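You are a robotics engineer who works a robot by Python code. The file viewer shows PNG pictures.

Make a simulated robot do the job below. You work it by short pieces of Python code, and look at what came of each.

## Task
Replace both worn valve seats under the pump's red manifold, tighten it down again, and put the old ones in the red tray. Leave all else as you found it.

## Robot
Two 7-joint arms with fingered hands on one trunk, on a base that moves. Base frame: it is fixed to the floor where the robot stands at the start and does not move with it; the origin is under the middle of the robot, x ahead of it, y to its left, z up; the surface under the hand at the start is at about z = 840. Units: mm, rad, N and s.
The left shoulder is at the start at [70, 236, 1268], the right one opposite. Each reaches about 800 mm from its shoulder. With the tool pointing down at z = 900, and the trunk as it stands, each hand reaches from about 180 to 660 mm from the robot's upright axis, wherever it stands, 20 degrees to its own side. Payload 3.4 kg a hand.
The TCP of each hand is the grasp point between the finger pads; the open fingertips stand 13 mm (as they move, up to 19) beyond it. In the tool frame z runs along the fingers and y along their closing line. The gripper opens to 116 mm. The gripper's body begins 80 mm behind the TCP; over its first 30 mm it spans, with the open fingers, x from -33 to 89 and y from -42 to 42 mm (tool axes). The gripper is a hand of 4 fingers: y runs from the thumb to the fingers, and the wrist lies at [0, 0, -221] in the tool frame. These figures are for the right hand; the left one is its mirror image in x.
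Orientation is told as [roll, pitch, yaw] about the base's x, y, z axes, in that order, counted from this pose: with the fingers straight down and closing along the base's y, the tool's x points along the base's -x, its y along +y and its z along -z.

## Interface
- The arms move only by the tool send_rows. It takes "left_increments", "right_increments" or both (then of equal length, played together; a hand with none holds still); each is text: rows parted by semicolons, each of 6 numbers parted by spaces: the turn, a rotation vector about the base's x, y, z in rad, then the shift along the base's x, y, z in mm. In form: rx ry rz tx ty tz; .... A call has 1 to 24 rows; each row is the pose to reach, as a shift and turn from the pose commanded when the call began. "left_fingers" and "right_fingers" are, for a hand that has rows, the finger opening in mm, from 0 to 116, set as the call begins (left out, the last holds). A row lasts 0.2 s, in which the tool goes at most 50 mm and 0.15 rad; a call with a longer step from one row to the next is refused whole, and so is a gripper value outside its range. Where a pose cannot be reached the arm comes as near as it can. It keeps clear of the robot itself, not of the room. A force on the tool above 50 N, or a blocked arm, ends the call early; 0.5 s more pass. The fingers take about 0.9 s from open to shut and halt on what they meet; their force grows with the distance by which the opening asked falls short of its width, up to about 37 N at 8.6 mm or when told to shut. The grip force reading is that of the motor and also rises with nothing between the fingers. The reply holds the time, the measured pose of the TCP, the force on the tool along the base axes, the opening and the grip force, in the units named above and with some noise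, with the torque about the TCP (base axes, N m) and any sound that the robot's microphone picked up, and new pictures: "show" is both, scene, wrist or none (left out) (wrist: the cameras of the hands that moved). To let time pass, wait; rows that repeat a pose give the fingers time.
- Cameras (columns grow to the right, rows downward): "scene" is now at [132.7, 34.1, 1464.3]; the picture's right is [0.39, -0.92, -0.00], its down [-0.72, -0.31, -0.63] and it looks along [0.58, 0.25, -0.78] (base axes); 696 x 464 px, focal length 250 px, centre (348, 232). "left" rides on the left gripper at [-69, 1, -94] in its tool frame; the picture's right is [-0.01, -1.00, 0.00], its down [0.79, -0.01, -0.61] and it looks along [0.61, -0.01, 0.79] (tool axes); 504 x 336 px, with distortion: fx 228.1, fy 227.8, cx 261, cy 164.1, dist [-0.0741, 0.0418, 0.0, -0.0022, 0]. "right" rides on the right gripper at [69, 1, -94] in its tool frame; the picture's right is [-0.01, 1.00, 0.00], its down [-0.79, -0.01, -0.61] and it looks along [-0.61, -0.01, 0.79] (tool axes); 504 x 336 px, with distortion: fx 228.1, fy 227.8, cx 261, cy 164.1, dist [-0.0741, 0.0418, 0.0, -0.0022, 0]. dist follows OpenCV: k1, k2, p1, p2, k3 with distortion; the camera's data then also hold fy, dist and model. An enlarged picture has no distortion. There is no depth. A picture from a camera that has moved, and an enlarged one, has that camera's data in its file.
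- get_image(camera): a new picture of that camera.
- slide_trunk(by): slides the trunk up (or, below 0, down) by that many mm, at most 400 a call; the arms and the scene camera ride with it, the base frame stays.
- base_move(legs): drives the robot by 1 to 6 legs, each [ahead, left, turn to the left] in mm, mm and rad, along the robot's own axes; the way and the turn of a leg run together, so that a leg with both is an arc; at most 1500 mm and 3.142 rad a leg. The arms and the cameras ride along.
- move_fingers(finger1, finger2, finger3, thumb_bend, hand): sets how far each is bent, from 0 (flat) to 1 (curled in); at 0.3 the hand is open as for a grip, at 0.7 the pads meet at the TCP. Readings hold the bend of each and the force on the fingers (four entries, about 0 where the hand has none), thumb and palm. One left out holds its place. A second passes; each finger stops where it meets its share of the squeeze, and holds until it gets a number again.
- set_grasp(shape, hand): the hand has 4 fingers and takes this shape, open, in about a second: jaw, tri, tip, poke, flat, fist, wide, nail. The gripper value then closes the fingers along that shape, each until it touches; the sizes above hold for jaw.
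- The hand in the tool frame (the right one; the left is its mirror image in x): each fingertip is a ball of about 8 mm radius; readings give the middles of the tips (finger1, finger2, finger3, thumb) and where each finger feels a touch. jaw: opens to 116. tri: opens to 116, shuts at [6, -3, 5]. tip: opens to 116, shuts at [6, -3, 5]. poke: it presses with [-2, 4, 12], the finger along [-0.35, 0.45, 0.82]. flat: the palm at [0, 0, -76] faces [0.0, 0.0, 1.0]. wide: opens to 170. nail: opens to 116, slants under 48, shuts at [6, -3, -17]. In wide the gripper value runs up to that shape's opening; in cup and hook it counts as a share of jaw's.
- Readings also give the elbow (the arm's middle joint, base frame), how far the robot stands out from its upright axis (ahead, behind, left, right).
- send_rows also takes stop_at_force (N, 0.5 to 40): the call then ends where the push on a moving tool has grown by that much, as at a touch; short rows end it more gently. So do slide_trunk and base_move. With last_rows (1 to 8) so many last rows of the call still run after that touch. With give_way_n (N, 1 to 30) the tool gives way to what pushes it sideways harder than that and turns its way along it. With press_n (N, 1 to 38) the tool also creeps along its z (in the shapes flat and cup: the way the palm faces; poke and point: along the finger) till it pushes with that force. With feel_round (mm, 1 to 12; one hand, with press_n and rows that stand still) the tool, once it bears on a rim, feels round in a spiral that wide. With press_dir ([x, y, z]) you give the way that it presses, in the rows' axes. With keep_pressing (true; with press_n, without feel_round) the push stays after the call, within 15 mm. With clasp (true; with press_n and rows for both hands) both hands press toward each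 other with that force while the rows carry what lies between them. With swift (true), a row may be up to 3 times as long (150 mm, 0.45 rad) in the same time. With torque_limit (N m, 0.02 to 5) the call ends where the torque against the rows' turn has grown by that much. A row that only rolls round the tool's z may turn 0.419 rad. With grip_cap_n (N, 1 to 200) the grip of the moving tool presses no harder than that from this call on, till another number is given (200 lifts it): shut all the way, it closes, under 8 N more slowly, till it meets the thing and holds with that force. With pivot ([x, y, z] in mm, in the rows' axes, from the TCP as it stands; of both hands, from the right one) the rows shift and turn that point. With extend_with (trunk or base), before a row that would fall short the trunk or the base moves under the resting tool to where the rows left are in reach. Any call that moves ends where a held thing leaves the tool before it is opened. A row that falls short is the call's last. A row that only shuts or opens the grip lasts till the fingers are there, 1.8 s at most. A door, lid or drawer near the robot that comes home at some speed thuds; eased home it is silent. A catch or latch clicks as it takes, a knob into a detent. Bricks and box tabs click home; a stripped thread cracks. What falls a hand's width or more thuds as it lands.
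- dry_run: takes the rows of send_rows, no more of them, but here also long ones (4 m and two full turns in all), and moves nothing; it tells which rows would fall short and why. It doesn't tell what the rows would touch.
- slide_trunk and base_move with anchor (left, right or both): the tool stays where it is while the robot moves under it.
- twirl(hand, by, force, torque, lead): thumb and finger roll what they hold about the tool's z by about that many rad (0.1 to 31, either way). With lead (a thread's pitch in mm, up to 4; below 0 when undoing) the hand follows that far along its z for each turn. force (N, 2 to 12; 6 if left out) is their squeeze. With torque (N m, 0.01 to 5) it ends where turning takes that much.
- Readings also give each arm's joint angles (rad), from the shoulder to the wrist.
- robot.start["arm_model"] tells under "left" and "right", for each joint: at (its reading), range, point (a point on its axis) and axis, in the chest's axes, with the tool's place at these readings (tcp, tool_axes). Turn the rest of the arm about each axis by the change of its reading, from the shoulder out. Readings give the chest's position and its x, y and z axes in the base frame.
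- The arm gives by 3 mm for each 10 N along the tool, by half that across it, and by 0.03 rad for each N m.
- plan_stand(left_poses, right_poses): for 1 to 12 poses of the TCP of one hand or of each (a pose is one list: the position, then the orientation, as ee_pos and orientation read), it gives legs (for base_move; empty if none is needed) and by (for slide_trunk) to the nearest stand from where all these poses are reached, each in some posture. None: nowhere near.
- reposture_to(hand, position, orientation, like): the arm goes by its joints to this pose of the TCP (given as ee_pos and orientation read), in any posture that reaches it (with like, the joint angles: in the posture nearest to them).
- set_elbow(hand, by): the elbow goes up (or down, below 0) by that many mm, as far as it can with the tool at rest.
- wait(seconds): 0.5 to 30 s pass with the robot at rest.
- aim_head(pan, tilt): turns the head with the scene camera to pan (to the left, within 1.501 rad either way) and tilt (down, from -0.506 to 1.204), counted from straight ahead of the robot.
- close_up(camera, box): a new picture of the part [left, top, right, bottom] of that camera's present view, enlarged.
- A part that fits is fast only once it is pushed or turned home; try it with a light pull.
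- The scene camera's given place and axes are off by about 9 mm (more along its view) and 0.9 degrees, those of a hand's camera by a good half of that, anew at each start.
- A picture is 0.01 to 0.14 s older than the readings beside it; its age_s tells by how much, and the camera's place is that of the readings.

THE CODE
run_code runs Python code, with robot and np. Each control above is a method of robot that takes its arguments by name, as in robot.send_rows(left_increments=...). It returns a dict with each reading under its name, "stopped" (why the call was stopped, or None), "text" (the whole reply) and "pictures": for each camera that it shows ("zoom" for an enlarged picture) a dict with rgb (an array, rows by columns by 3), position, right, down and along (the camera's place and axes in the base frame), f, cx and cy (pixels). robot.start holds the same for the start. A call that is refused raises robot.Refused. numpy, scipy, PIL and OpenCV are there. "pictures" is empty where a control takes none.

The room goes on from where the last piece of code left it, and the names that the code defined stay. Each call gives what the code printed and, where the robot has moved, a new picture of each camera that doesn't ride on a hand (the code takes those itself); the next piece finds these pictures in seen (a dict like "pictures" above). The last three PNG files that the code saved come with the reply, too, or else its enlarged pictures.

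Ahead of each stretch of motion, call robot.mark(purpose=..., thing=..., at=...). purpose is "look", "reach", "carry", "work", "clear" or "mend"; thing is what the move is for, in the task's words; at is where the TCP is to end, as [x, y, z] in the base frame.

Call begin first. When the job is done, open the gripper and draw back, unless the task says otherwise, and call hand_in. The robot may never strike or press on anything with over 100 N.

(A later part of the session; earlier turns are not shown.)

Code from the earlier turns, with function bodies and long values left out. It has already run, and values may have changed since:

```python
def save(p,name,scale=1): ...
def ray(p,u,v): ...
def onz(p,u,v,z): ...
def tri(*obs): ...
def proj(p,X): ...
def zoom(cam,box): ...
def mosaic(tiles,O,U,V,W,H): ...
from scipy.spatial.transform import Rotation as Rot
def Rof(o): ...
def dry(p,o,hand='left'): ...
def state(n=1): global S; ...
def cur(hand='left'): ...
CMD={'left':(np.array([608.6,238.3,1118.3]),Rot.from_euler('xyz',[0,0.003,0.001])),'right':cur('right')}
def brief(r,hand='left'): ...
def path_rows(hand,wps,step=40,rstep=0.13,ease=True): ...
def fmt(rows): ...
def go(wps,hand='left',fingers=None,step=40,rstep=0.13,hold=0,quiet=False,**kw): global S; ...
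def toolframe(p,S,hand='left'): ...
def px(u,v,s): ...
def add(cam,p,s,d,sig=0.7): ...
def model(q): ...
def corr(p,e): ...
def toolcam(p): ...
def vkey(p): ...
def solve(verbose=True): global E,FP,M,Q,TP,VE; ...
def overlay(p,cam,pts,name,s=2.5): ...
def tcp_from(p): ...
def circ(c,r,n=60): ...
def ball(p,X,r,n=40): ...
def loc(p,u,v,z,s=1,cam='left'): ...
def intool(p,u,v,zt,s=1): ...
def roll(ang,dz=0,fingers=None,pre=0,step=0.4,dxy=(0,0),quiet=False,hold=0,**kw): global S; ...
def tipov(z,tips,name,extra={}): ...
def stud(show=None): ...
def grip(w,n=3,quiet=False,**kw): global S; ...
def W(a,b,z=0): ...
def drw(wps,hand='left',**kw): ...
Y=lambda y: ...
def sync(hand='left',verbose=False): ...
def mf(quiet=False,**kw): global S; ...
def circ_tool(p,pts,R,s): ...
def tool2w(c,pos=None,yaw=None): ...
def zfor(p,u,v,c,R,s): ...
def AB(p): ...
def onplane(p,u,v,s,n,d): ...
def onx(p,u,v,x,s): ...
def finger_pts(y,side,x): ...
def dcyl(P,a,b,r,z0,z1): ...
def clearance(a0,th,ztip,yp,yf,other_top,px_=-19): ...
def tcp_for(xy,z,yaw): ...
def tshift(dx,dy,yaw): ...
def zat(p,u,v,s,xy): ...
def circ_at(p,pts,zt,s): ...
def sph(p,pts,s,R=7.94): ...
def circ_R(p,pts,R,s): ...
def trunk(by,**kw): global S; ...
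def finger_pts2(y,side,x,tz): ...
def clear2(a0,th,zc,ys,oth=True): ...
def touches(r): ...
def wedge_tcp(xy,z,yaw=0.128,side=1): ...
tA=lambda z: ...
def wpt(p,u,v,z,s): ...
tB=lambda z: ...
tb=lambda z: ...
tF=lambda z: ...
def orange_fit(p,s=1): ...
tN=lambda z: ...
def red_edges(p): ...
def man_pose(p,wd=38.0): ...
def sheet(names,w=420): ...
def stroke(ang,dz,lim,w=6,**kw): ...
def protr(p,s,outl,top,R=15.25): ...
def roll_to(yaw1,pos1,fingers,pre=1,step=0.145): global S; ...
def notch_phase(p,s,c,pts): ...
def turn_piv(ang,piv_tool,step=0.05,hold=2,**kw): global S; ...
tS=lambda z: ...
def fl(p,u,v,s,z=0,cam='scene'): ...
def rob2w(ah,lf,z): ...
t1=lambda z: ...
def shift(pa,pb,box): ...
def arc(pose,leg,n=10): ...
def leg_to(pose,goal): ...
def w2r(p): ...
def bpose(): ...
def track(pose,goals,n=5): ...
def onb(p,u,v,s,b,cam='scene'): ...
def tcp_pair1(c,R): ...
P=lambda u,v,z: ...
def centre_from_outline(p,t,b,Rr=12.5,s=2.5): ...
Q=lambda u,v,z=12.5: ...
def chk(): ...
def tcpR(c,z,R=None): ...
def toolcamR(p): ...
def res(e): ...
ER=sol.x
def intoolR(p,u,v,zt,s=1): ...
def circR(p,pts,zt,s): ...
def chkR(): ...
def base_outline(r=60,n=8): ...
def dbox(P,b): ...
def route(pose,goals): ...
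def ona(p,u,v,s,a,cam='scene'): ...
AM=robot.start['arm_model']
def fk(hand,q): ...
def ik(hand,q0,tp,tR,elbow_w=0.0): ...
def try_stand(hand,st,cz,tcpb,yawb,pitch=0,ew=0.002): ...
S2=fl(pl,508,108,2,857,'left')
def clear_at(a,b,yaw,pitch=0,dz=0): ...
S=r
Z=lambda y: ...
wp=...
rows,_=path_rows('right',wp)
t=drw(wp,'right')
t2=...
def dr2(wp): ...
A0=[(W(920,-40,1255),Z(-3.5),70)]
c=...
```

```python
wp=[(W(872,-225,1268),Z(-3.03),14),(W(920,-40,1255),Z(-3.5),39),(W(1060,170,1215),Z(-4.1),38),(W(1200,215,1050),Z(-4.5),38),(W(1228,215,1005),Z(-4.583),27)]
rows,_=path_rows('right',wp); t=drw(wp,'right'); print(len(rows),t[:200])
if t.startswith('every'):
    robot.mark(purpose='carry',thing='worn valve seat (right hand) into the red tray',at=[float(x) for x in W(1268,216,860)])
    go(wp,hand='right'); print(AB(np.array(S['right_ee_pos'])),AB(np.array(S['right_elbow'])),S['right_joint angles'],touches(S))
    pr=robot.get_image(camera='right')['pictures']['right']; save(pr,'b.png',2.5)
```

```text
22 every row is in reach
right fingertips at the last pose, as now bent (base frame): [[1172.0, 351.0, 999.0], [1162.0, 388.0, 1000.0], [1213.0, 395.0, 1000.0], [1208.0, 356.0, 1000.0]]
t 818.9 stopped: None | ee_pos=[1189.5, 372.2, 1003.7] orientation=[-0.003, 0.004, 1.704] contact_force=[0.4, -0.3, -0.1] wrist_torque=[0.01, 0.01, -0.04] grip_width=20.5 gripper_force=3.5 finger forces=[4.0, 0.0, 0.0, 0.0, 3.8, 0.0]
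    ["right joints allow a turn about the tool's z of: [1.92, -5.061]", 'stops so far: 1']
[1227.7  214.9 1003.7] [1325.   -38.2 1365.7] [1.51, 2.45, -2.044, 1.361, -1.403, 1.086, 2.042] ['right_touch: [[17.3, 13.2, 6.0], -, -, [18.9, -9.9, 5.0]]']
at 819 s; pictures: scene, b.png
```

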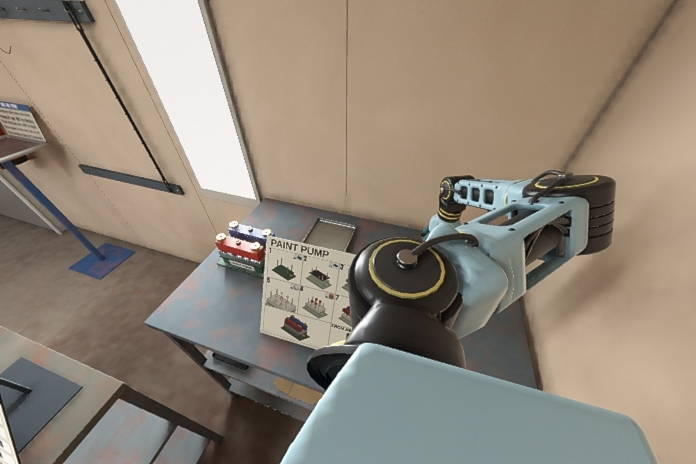

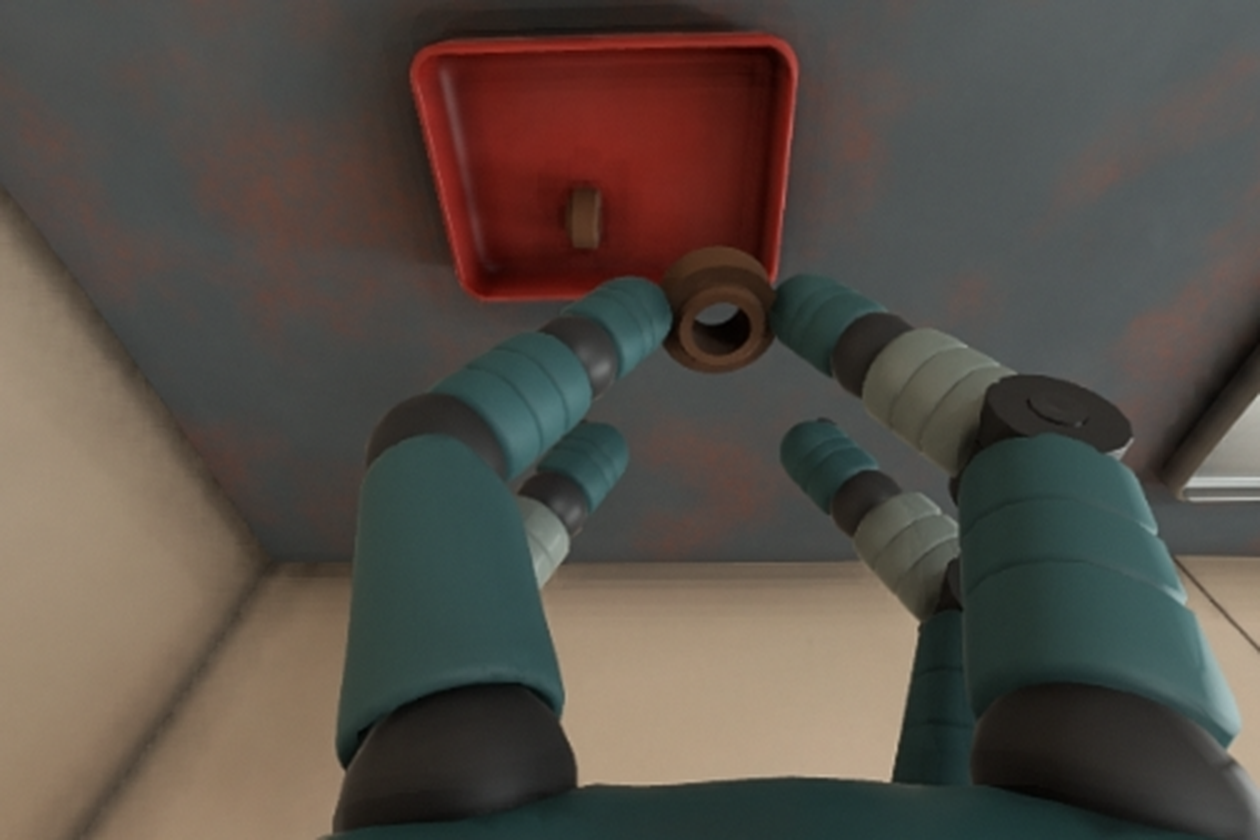

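```python
E['right']=ER
C=np.array([fl(pr,u,v,2.5,872,'right') for (u,v) in [(405,40),(802,30),(778,298),(466,302)]]); s2=fl(pr,585,217,2.5,857,'right'); print(C[:,:2],C.mean(0),s2)
dlt=(C.mean(0)[:2]-[1259.5,210]+s2[:2]-S2[:2])/2; print(dlt)
TT=W(1269+dlt[0],214+dlt[1],0); RT=Z(-4.583)
wp=[(TT+[-8,0,930],RT,28),(TT+[0,0,890],RT,20)]
t=drw(wp+[(TT+[0,0,857],RT,20)],'right'); print(t[:200])
if t.startswith('every') and np.abs(dlt).max()<12:
    go(wp,hand='right',hold=1); print(AB(np.array(S['right_ee_pos'])),AB(np.array(S['right_elbow'])),touches(S))
    pr=robot.get_image(camera='right')['pictures']['right']; save(pr,'b.png',2.5)
```

```text
[[1327.  154.]
 [1190.  152.]
 [1187.  253.]
 [1326.  254.]] [1257.5   203.25  872.  ] [1272.  222.  857.]
[-1.    -5.875]
every row is in reach
right fingertips at the last pose, as now bent (base frame): [[1213.0, 349.0, 851.0], [1202.0, 386.0, 852.0], [1254.0, 393.0, 852.0], [1249.0, 354.0, 852.0]]
t 820.5 stopped: None | ee_pos=[1231.2, 371.5, 889.4] orientation=[-0.003, 0.004, 1.704] contact_force=[-0.1, -0.4, -0.2] wrist_torque=[0.02, 0.0, 0.01] grip_width=20.6 gripper_force=3.5 finger forces=[3.8, 0.0, 0.0, 0.1, 3.8, 0.0]
    ["right joints allow a turn about the tool's z of: [1.222, -4.712]", 'stops so far: 1']
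[1269.   208.8  889.4] [1303.5  -34.2 1298. ] ['right_touch: [[17.5, 13.8, 5.5], -, -, [19.5, -9.8, 4.7]]']
at 821 s; pictures: scene, b.png
```

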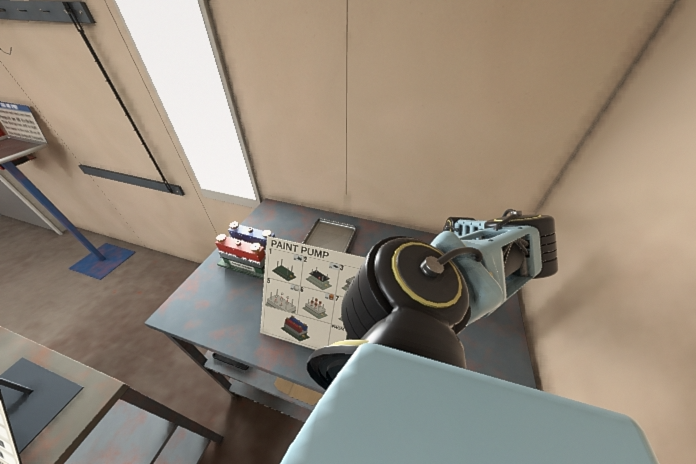

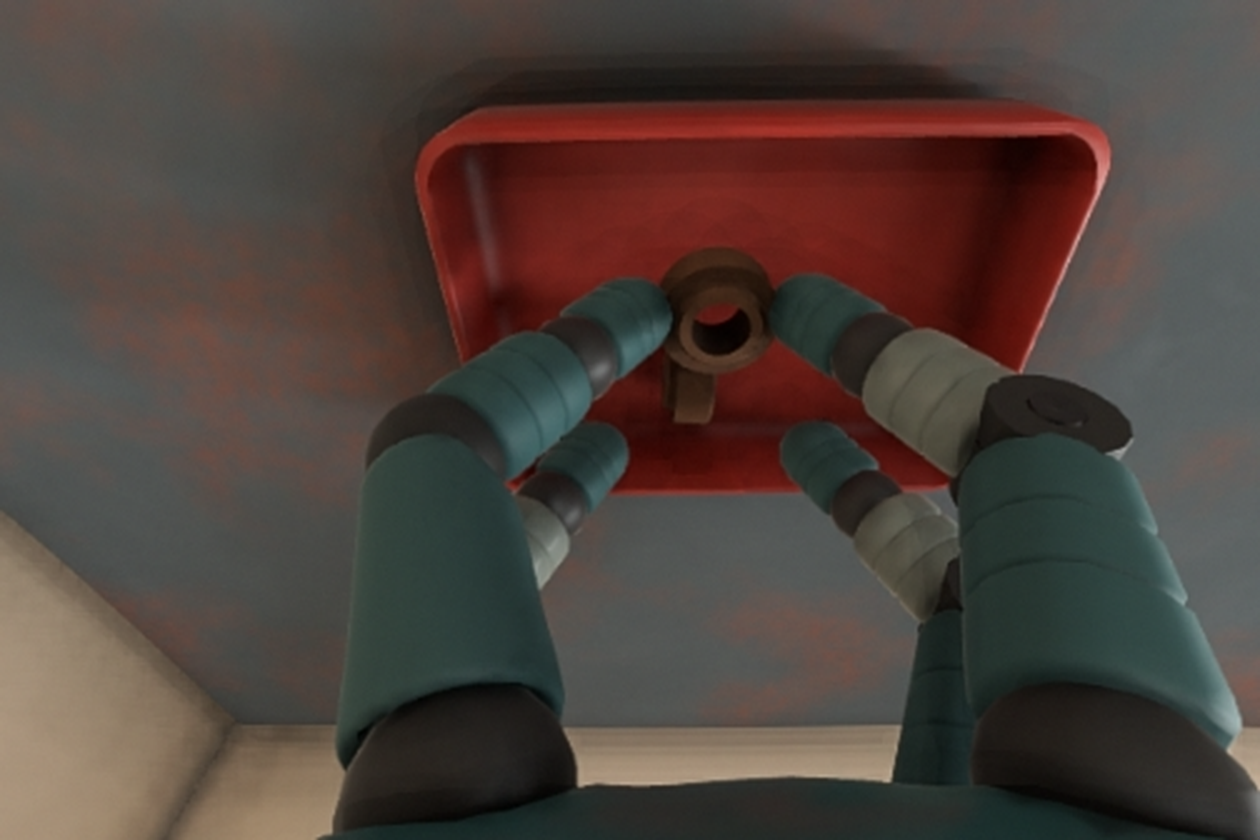

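```python
print([tuple(fl(pr,u,v,2.5,872,'right')[:2]) for (u,v) in [(700,141),(700,490),(437,230),(1062,240)]],'seat2 far edge',fl(pr,692,423,2.5,862,'right'))
print('held seat at',AB(np.array(S['right_ee_pos'])+Rof(S['right_orientation'])@np.array([18.5,2,0])))
e=fl(pr,692,423,2.5,862,'right'); c2b=e[1]-13; hb=AB(np.array(S['right_ee_pos'])+Rof(S['right_orientation'])@np.array([18.5,2,0]))[1]
sh=min(0,(c2b-25-6)-hb); print('shift b',sh)
p0=CMD['right'][0]; d=W(0,max(sh,-8),0)
go([(p0+d+[0,0,-18],None,9),(p0+d+[0,0,-34],None,4)],hand='right',stop_at_force=3)
print(AB(np.array(S['right_ee_pos'])),touches(S))
pr=robot.get_image(camera='right')['pictures']['right']; save(pr,'b.png',2.5)
```

```text
[(np.float64(1272.0), np.float64(158.0)), (np.float64(1268.0), np.float64(250.0)), (np.float64(1325.0), np.float64(174.0)), (np.float64(1195.0), np.float64(177.0))] seat2 far edge [1271.  234.  862.]
held seat at [1267.   190.3  889.5]
shift b -0.30000000000001137
t 822.8 stopped: stopped in row 7 (right hand): the force on the tool changed by as much as was asked; the commanded pose now lies on the row's line, as far along as the tool got | ee_pos=[1229.1, 371.1, 858.0] orientation=[-0.003, 0.004, 1.703] contact_force=[-0.4, 0.5, -0.1] wrist_torque=[0.0, 0.0, -0.01] grip_width=21.4 gripper_force=1.6 finger forces=[1.7, 0.0, 0.0, 0.1, 1.8, 0.0]
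    ["right joints allow a turn about the tool's z of: [1.222, -4.712]", 'stops so far: 1', "stopped in row 7 (right hand): the force on the tool changed by as much as was asked; the commanded pose now lies on the row's line, as far along as the tool got"]
[1266.8  208.6  858. ] ['right_touch: [[17.5, 10.3, 5.2], -, -, [19.5, -13.9, 5.0]]']
at 823 s; pictures: scene, b.png
```

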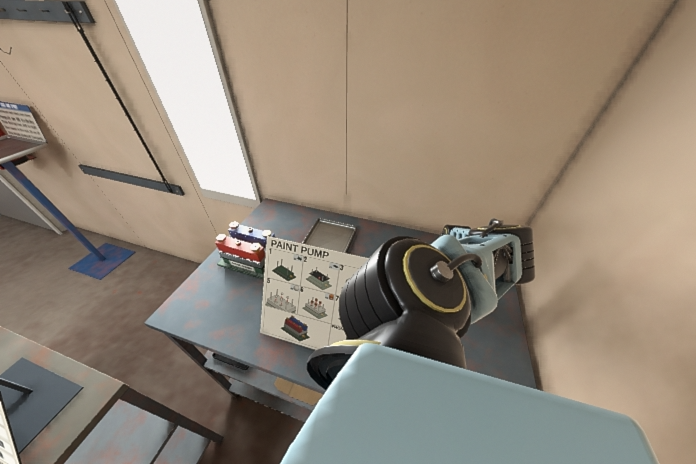

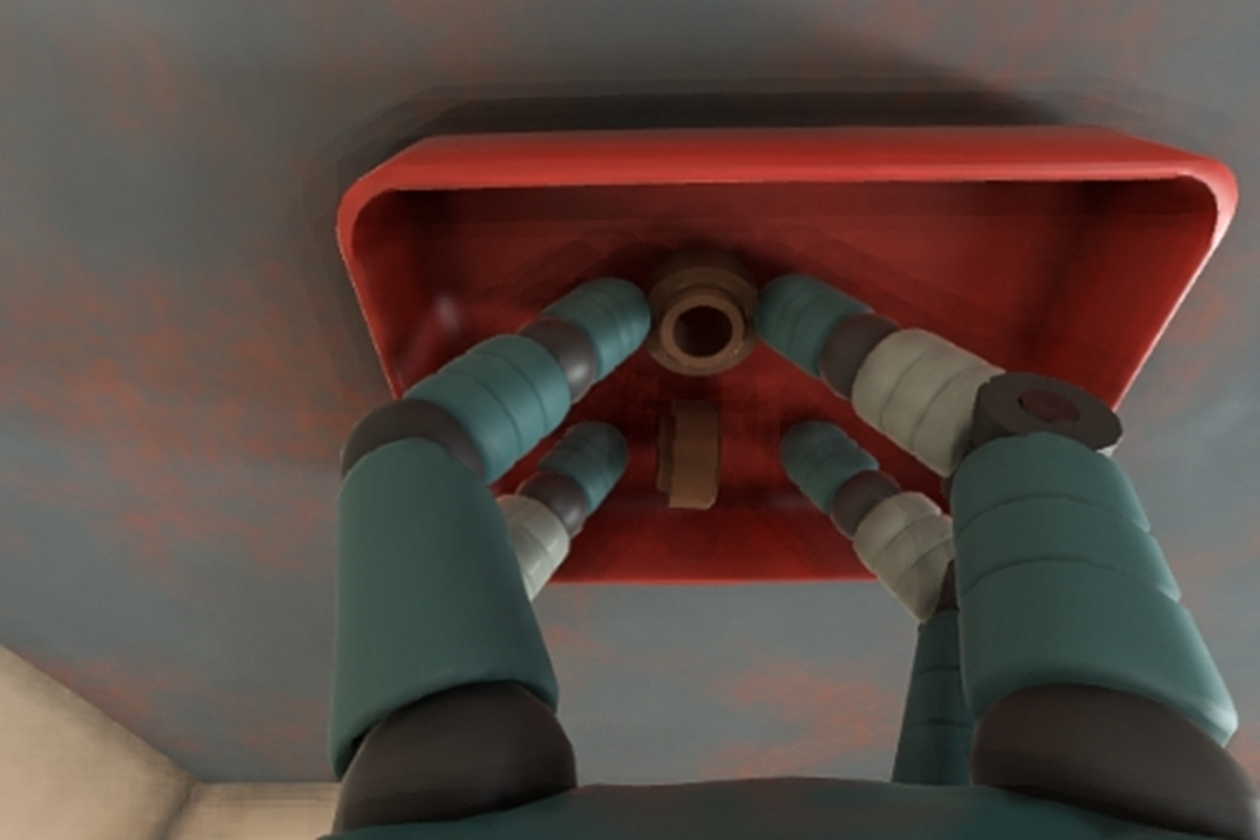

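```python
robot.mark(purpose='clear',thing='worn valve seats in the red tray',at=[float(x) for x in W(1228,215,1005)])
r=robot.move_fingers(hand='right',finger1=0.585,thumb_bend=0.585); S=r; brief(r,'right')
CMD['right']=(CMD['right'][0],RT); sync('right')
p0=CMD['right'][0]
wp=[(p0+[0,0,36],None,18),(p0+W(-8,0,75),None,40),(W(1228,212,1005),None,40)]
t=drw(wp,'right'); print(t[:100])
if max(S['right_finger forces'])<1 and t.startswith('every'):
    go(wp,hand='right'); print(AB(np.array(S['right_elbow'])))
    pr=robot.get_image(camera='right')['pictures']['right']; save(pr,'b.png',2)
    pt=zoom('right',[150,5,330,125]); save(pt,'a.png',2)
```

```text
t 823.9 stopped: None | ee_pos=[1229.3, 370.8, 858.3] orientation=[-0.003, 0.004, 1.704] contact_force=[0.1, -0.4, -0.2] wrist_torque=[0.01, -0.01, 0.02] grip_width=37.2 gripper_force=0.1 finger forces=[0.0, 0.0, 0.0, 0.1, 0.0, 0.0]
    ['stops so far: 1']
every row is in reach
right fingertips at the last pose, as now bent (base frame): [[1167.0, 347.0, 
t 825.4 stopped: None | ee_pos=[1188.2, 370.4, 1006.4] orientation=[-0.004, 0.002, 1.704] contact_force=[0.3, -0.7, 0.3] wrist_torque=[0.0, -0.01, -0.03] grip_width=36.9 gripper_force=0.1 finger forces=[0.0, 0.1, 0.0, 0.1, 0.0, 0.0]
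    ["right joints allow a turn about the tool's z of: [1.92, -5.061]", 'stops so far: 1']
[1320.7  -33.9 1379.7]
at 825 s; pictures: scene, b.png, a.png
```

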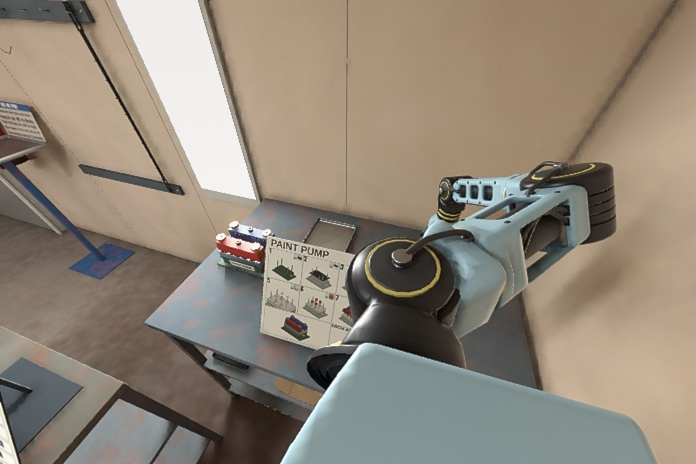

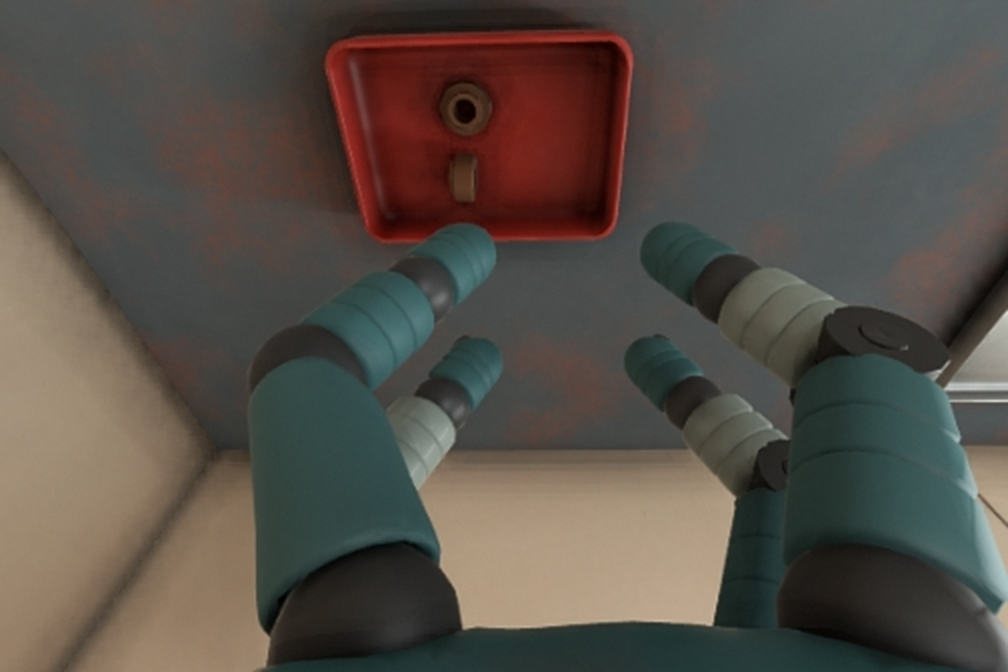

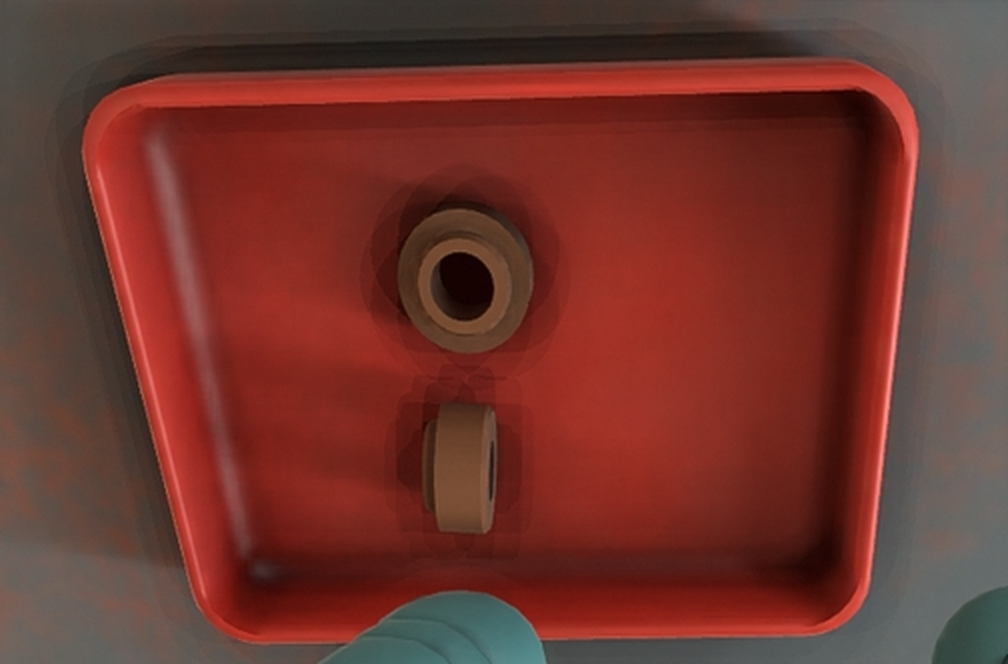

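```python
wp=[(W(1190,215,1070),Z(-4.5),40),(W(1060,170,1220),Z(-4.1),45),(W(920,-40,1258),Z(-3.5),45),(W(875,-240,1268),Z(-3.05),42)]
rows,_=path_rows('right',wp); t=drw(wp,'right'); print(len(rows),t[:100])
if t.startswith('every'):
    robot.mark(purpose='clear',thing='red tray and pump',at=[float(x) for x in W(875,-240,1268)])
    go(wp,hand='right',fingers=116)
    p=robot.get_image(camera='scene')['pictures']['scene']; save(p,'a.png',2)
    pz=zoom('scene',[200,205,305,280]); save(pz,'b.png',2)
    pz2=zoom('scene',[285,200,375,260]); save(pz2,'c.png',1.2)
```

```text
18 every row is in reach
right fingertips at the last pose, as now bent (base frame): [[920.0, -148.0, 
t 829.6 stopped: None | ee_pos=[899.9, -125.2, 1271.2] orientation=[-0.006, 0.005, -3.051] contact_force=[-0.5, 0.5, -0.2] wrist_torque=[-0.02, -0.01, 0.0] grip_width=114.9 gripper_force=0.0 finger forces=[0.0, 0.1, 0.1, 0.0, 0.0, 0.1]
    ["right joints allow a turn about the tool's z of: [0.175, -5.76]", 'stops so far: 1']
at 830 s; pictures: scene, a.png, b.png, c.png
```

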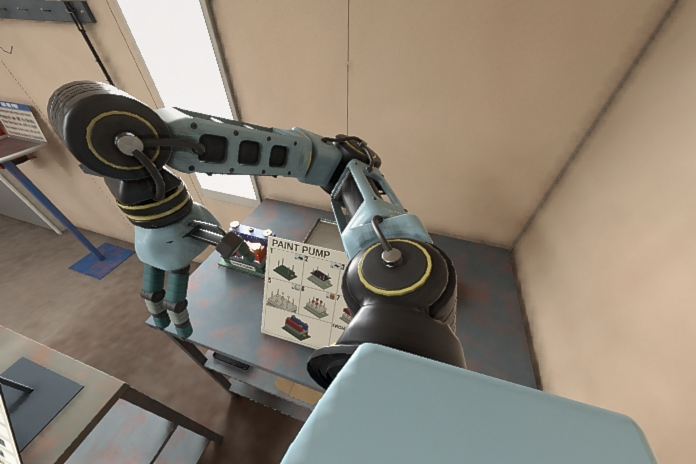

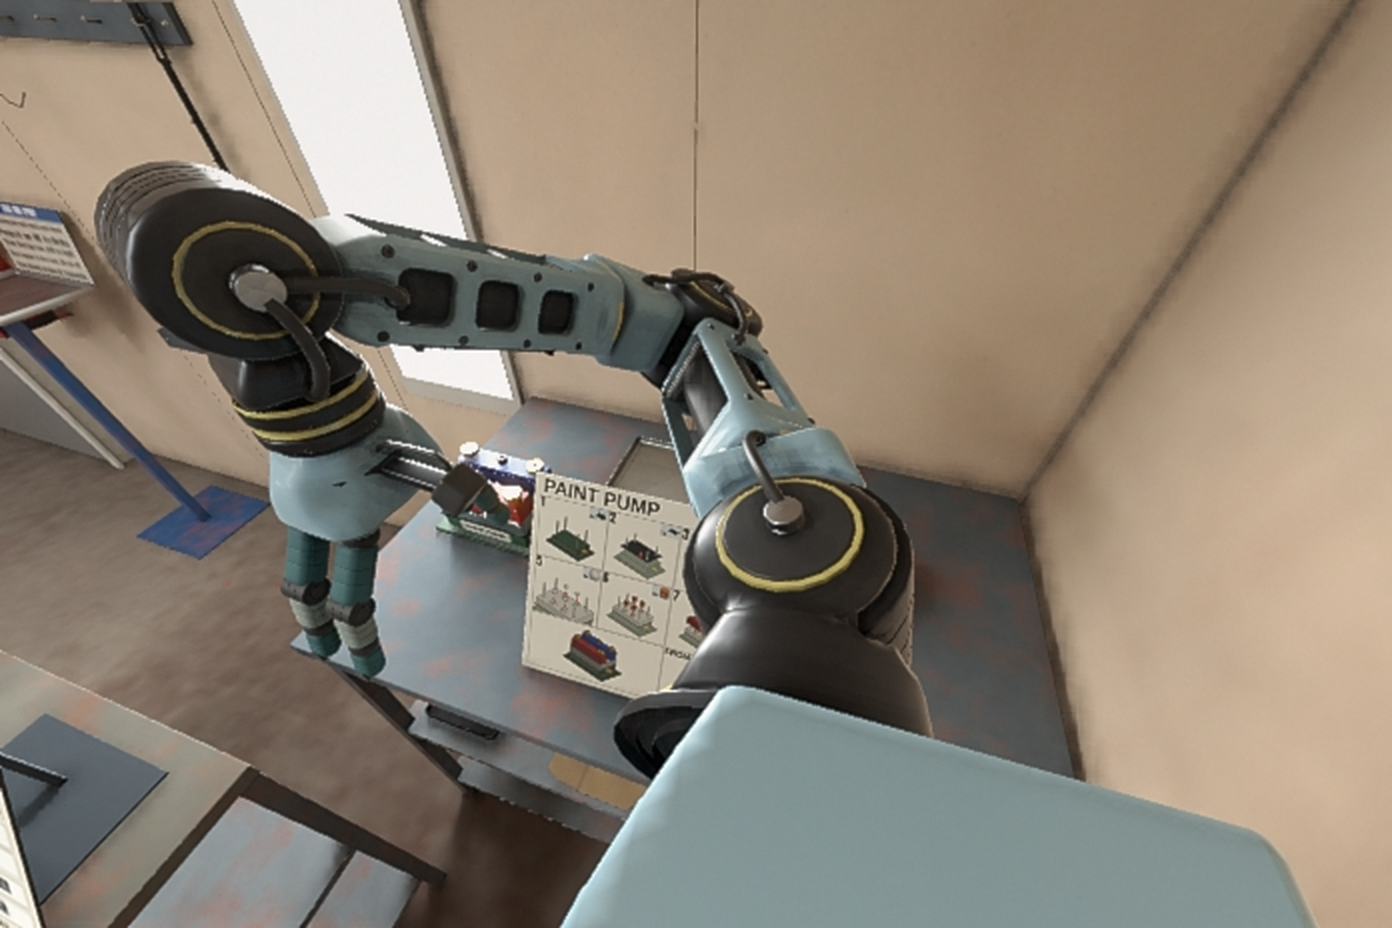

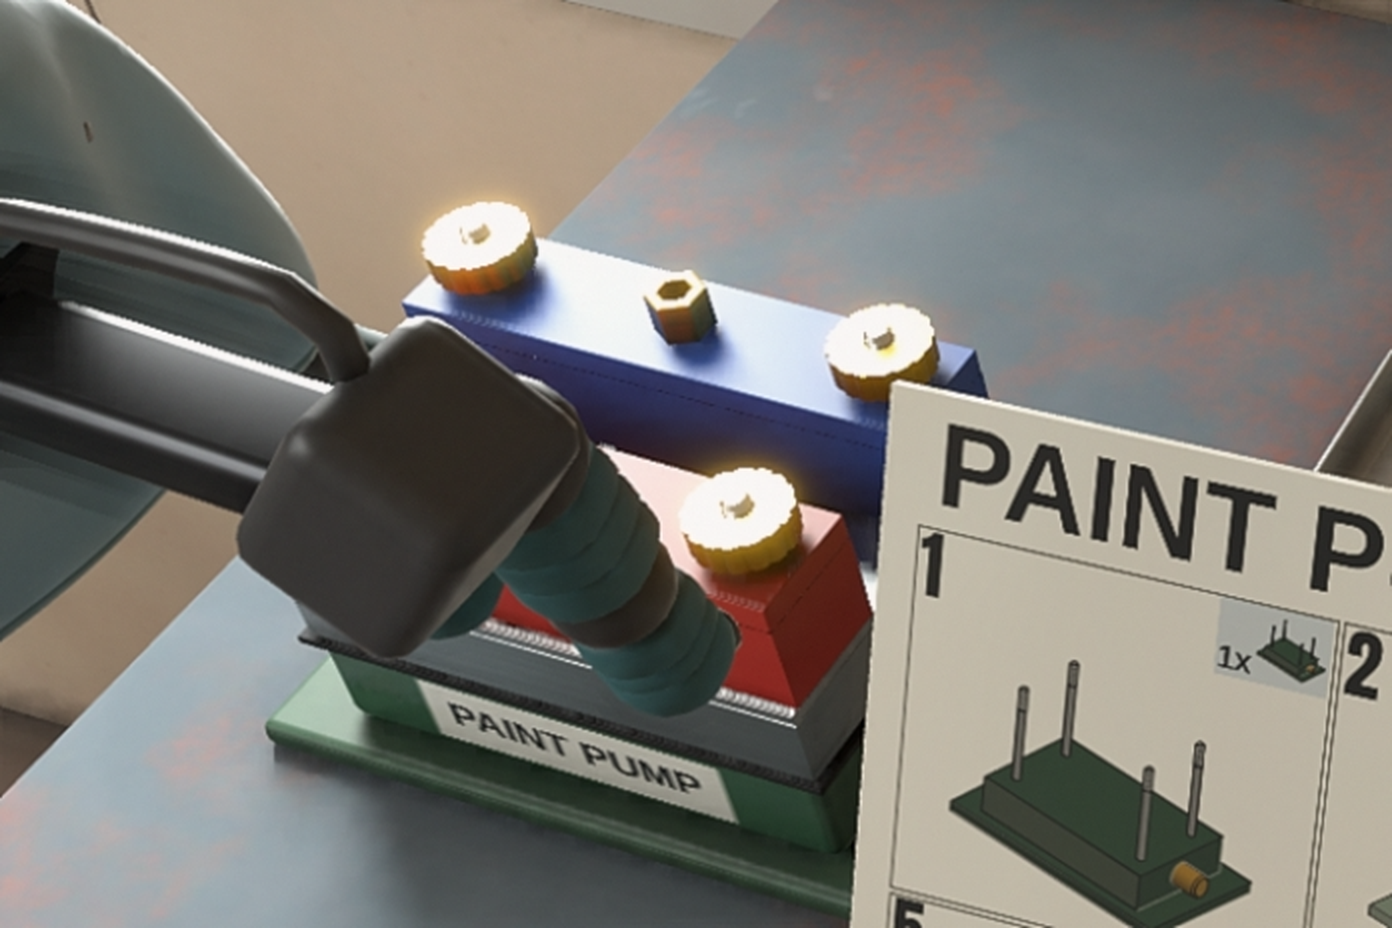

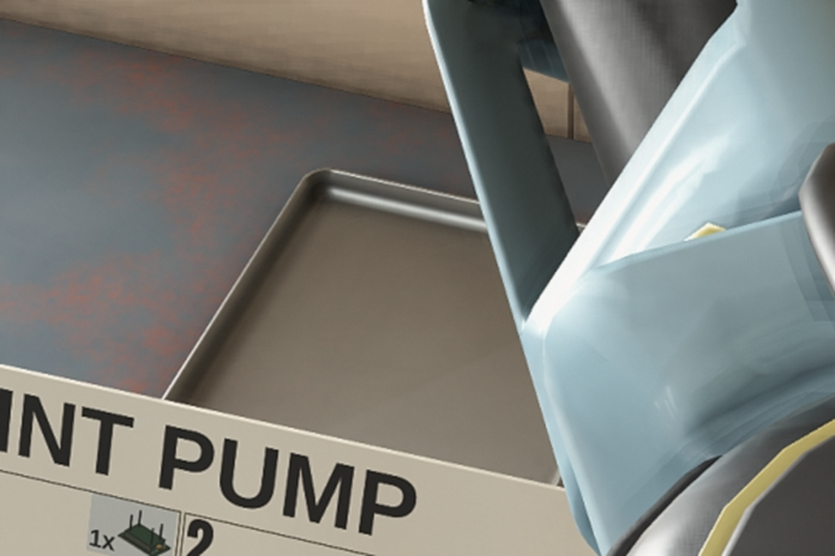

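Request:
hand_in()

```text
Handed in.
```

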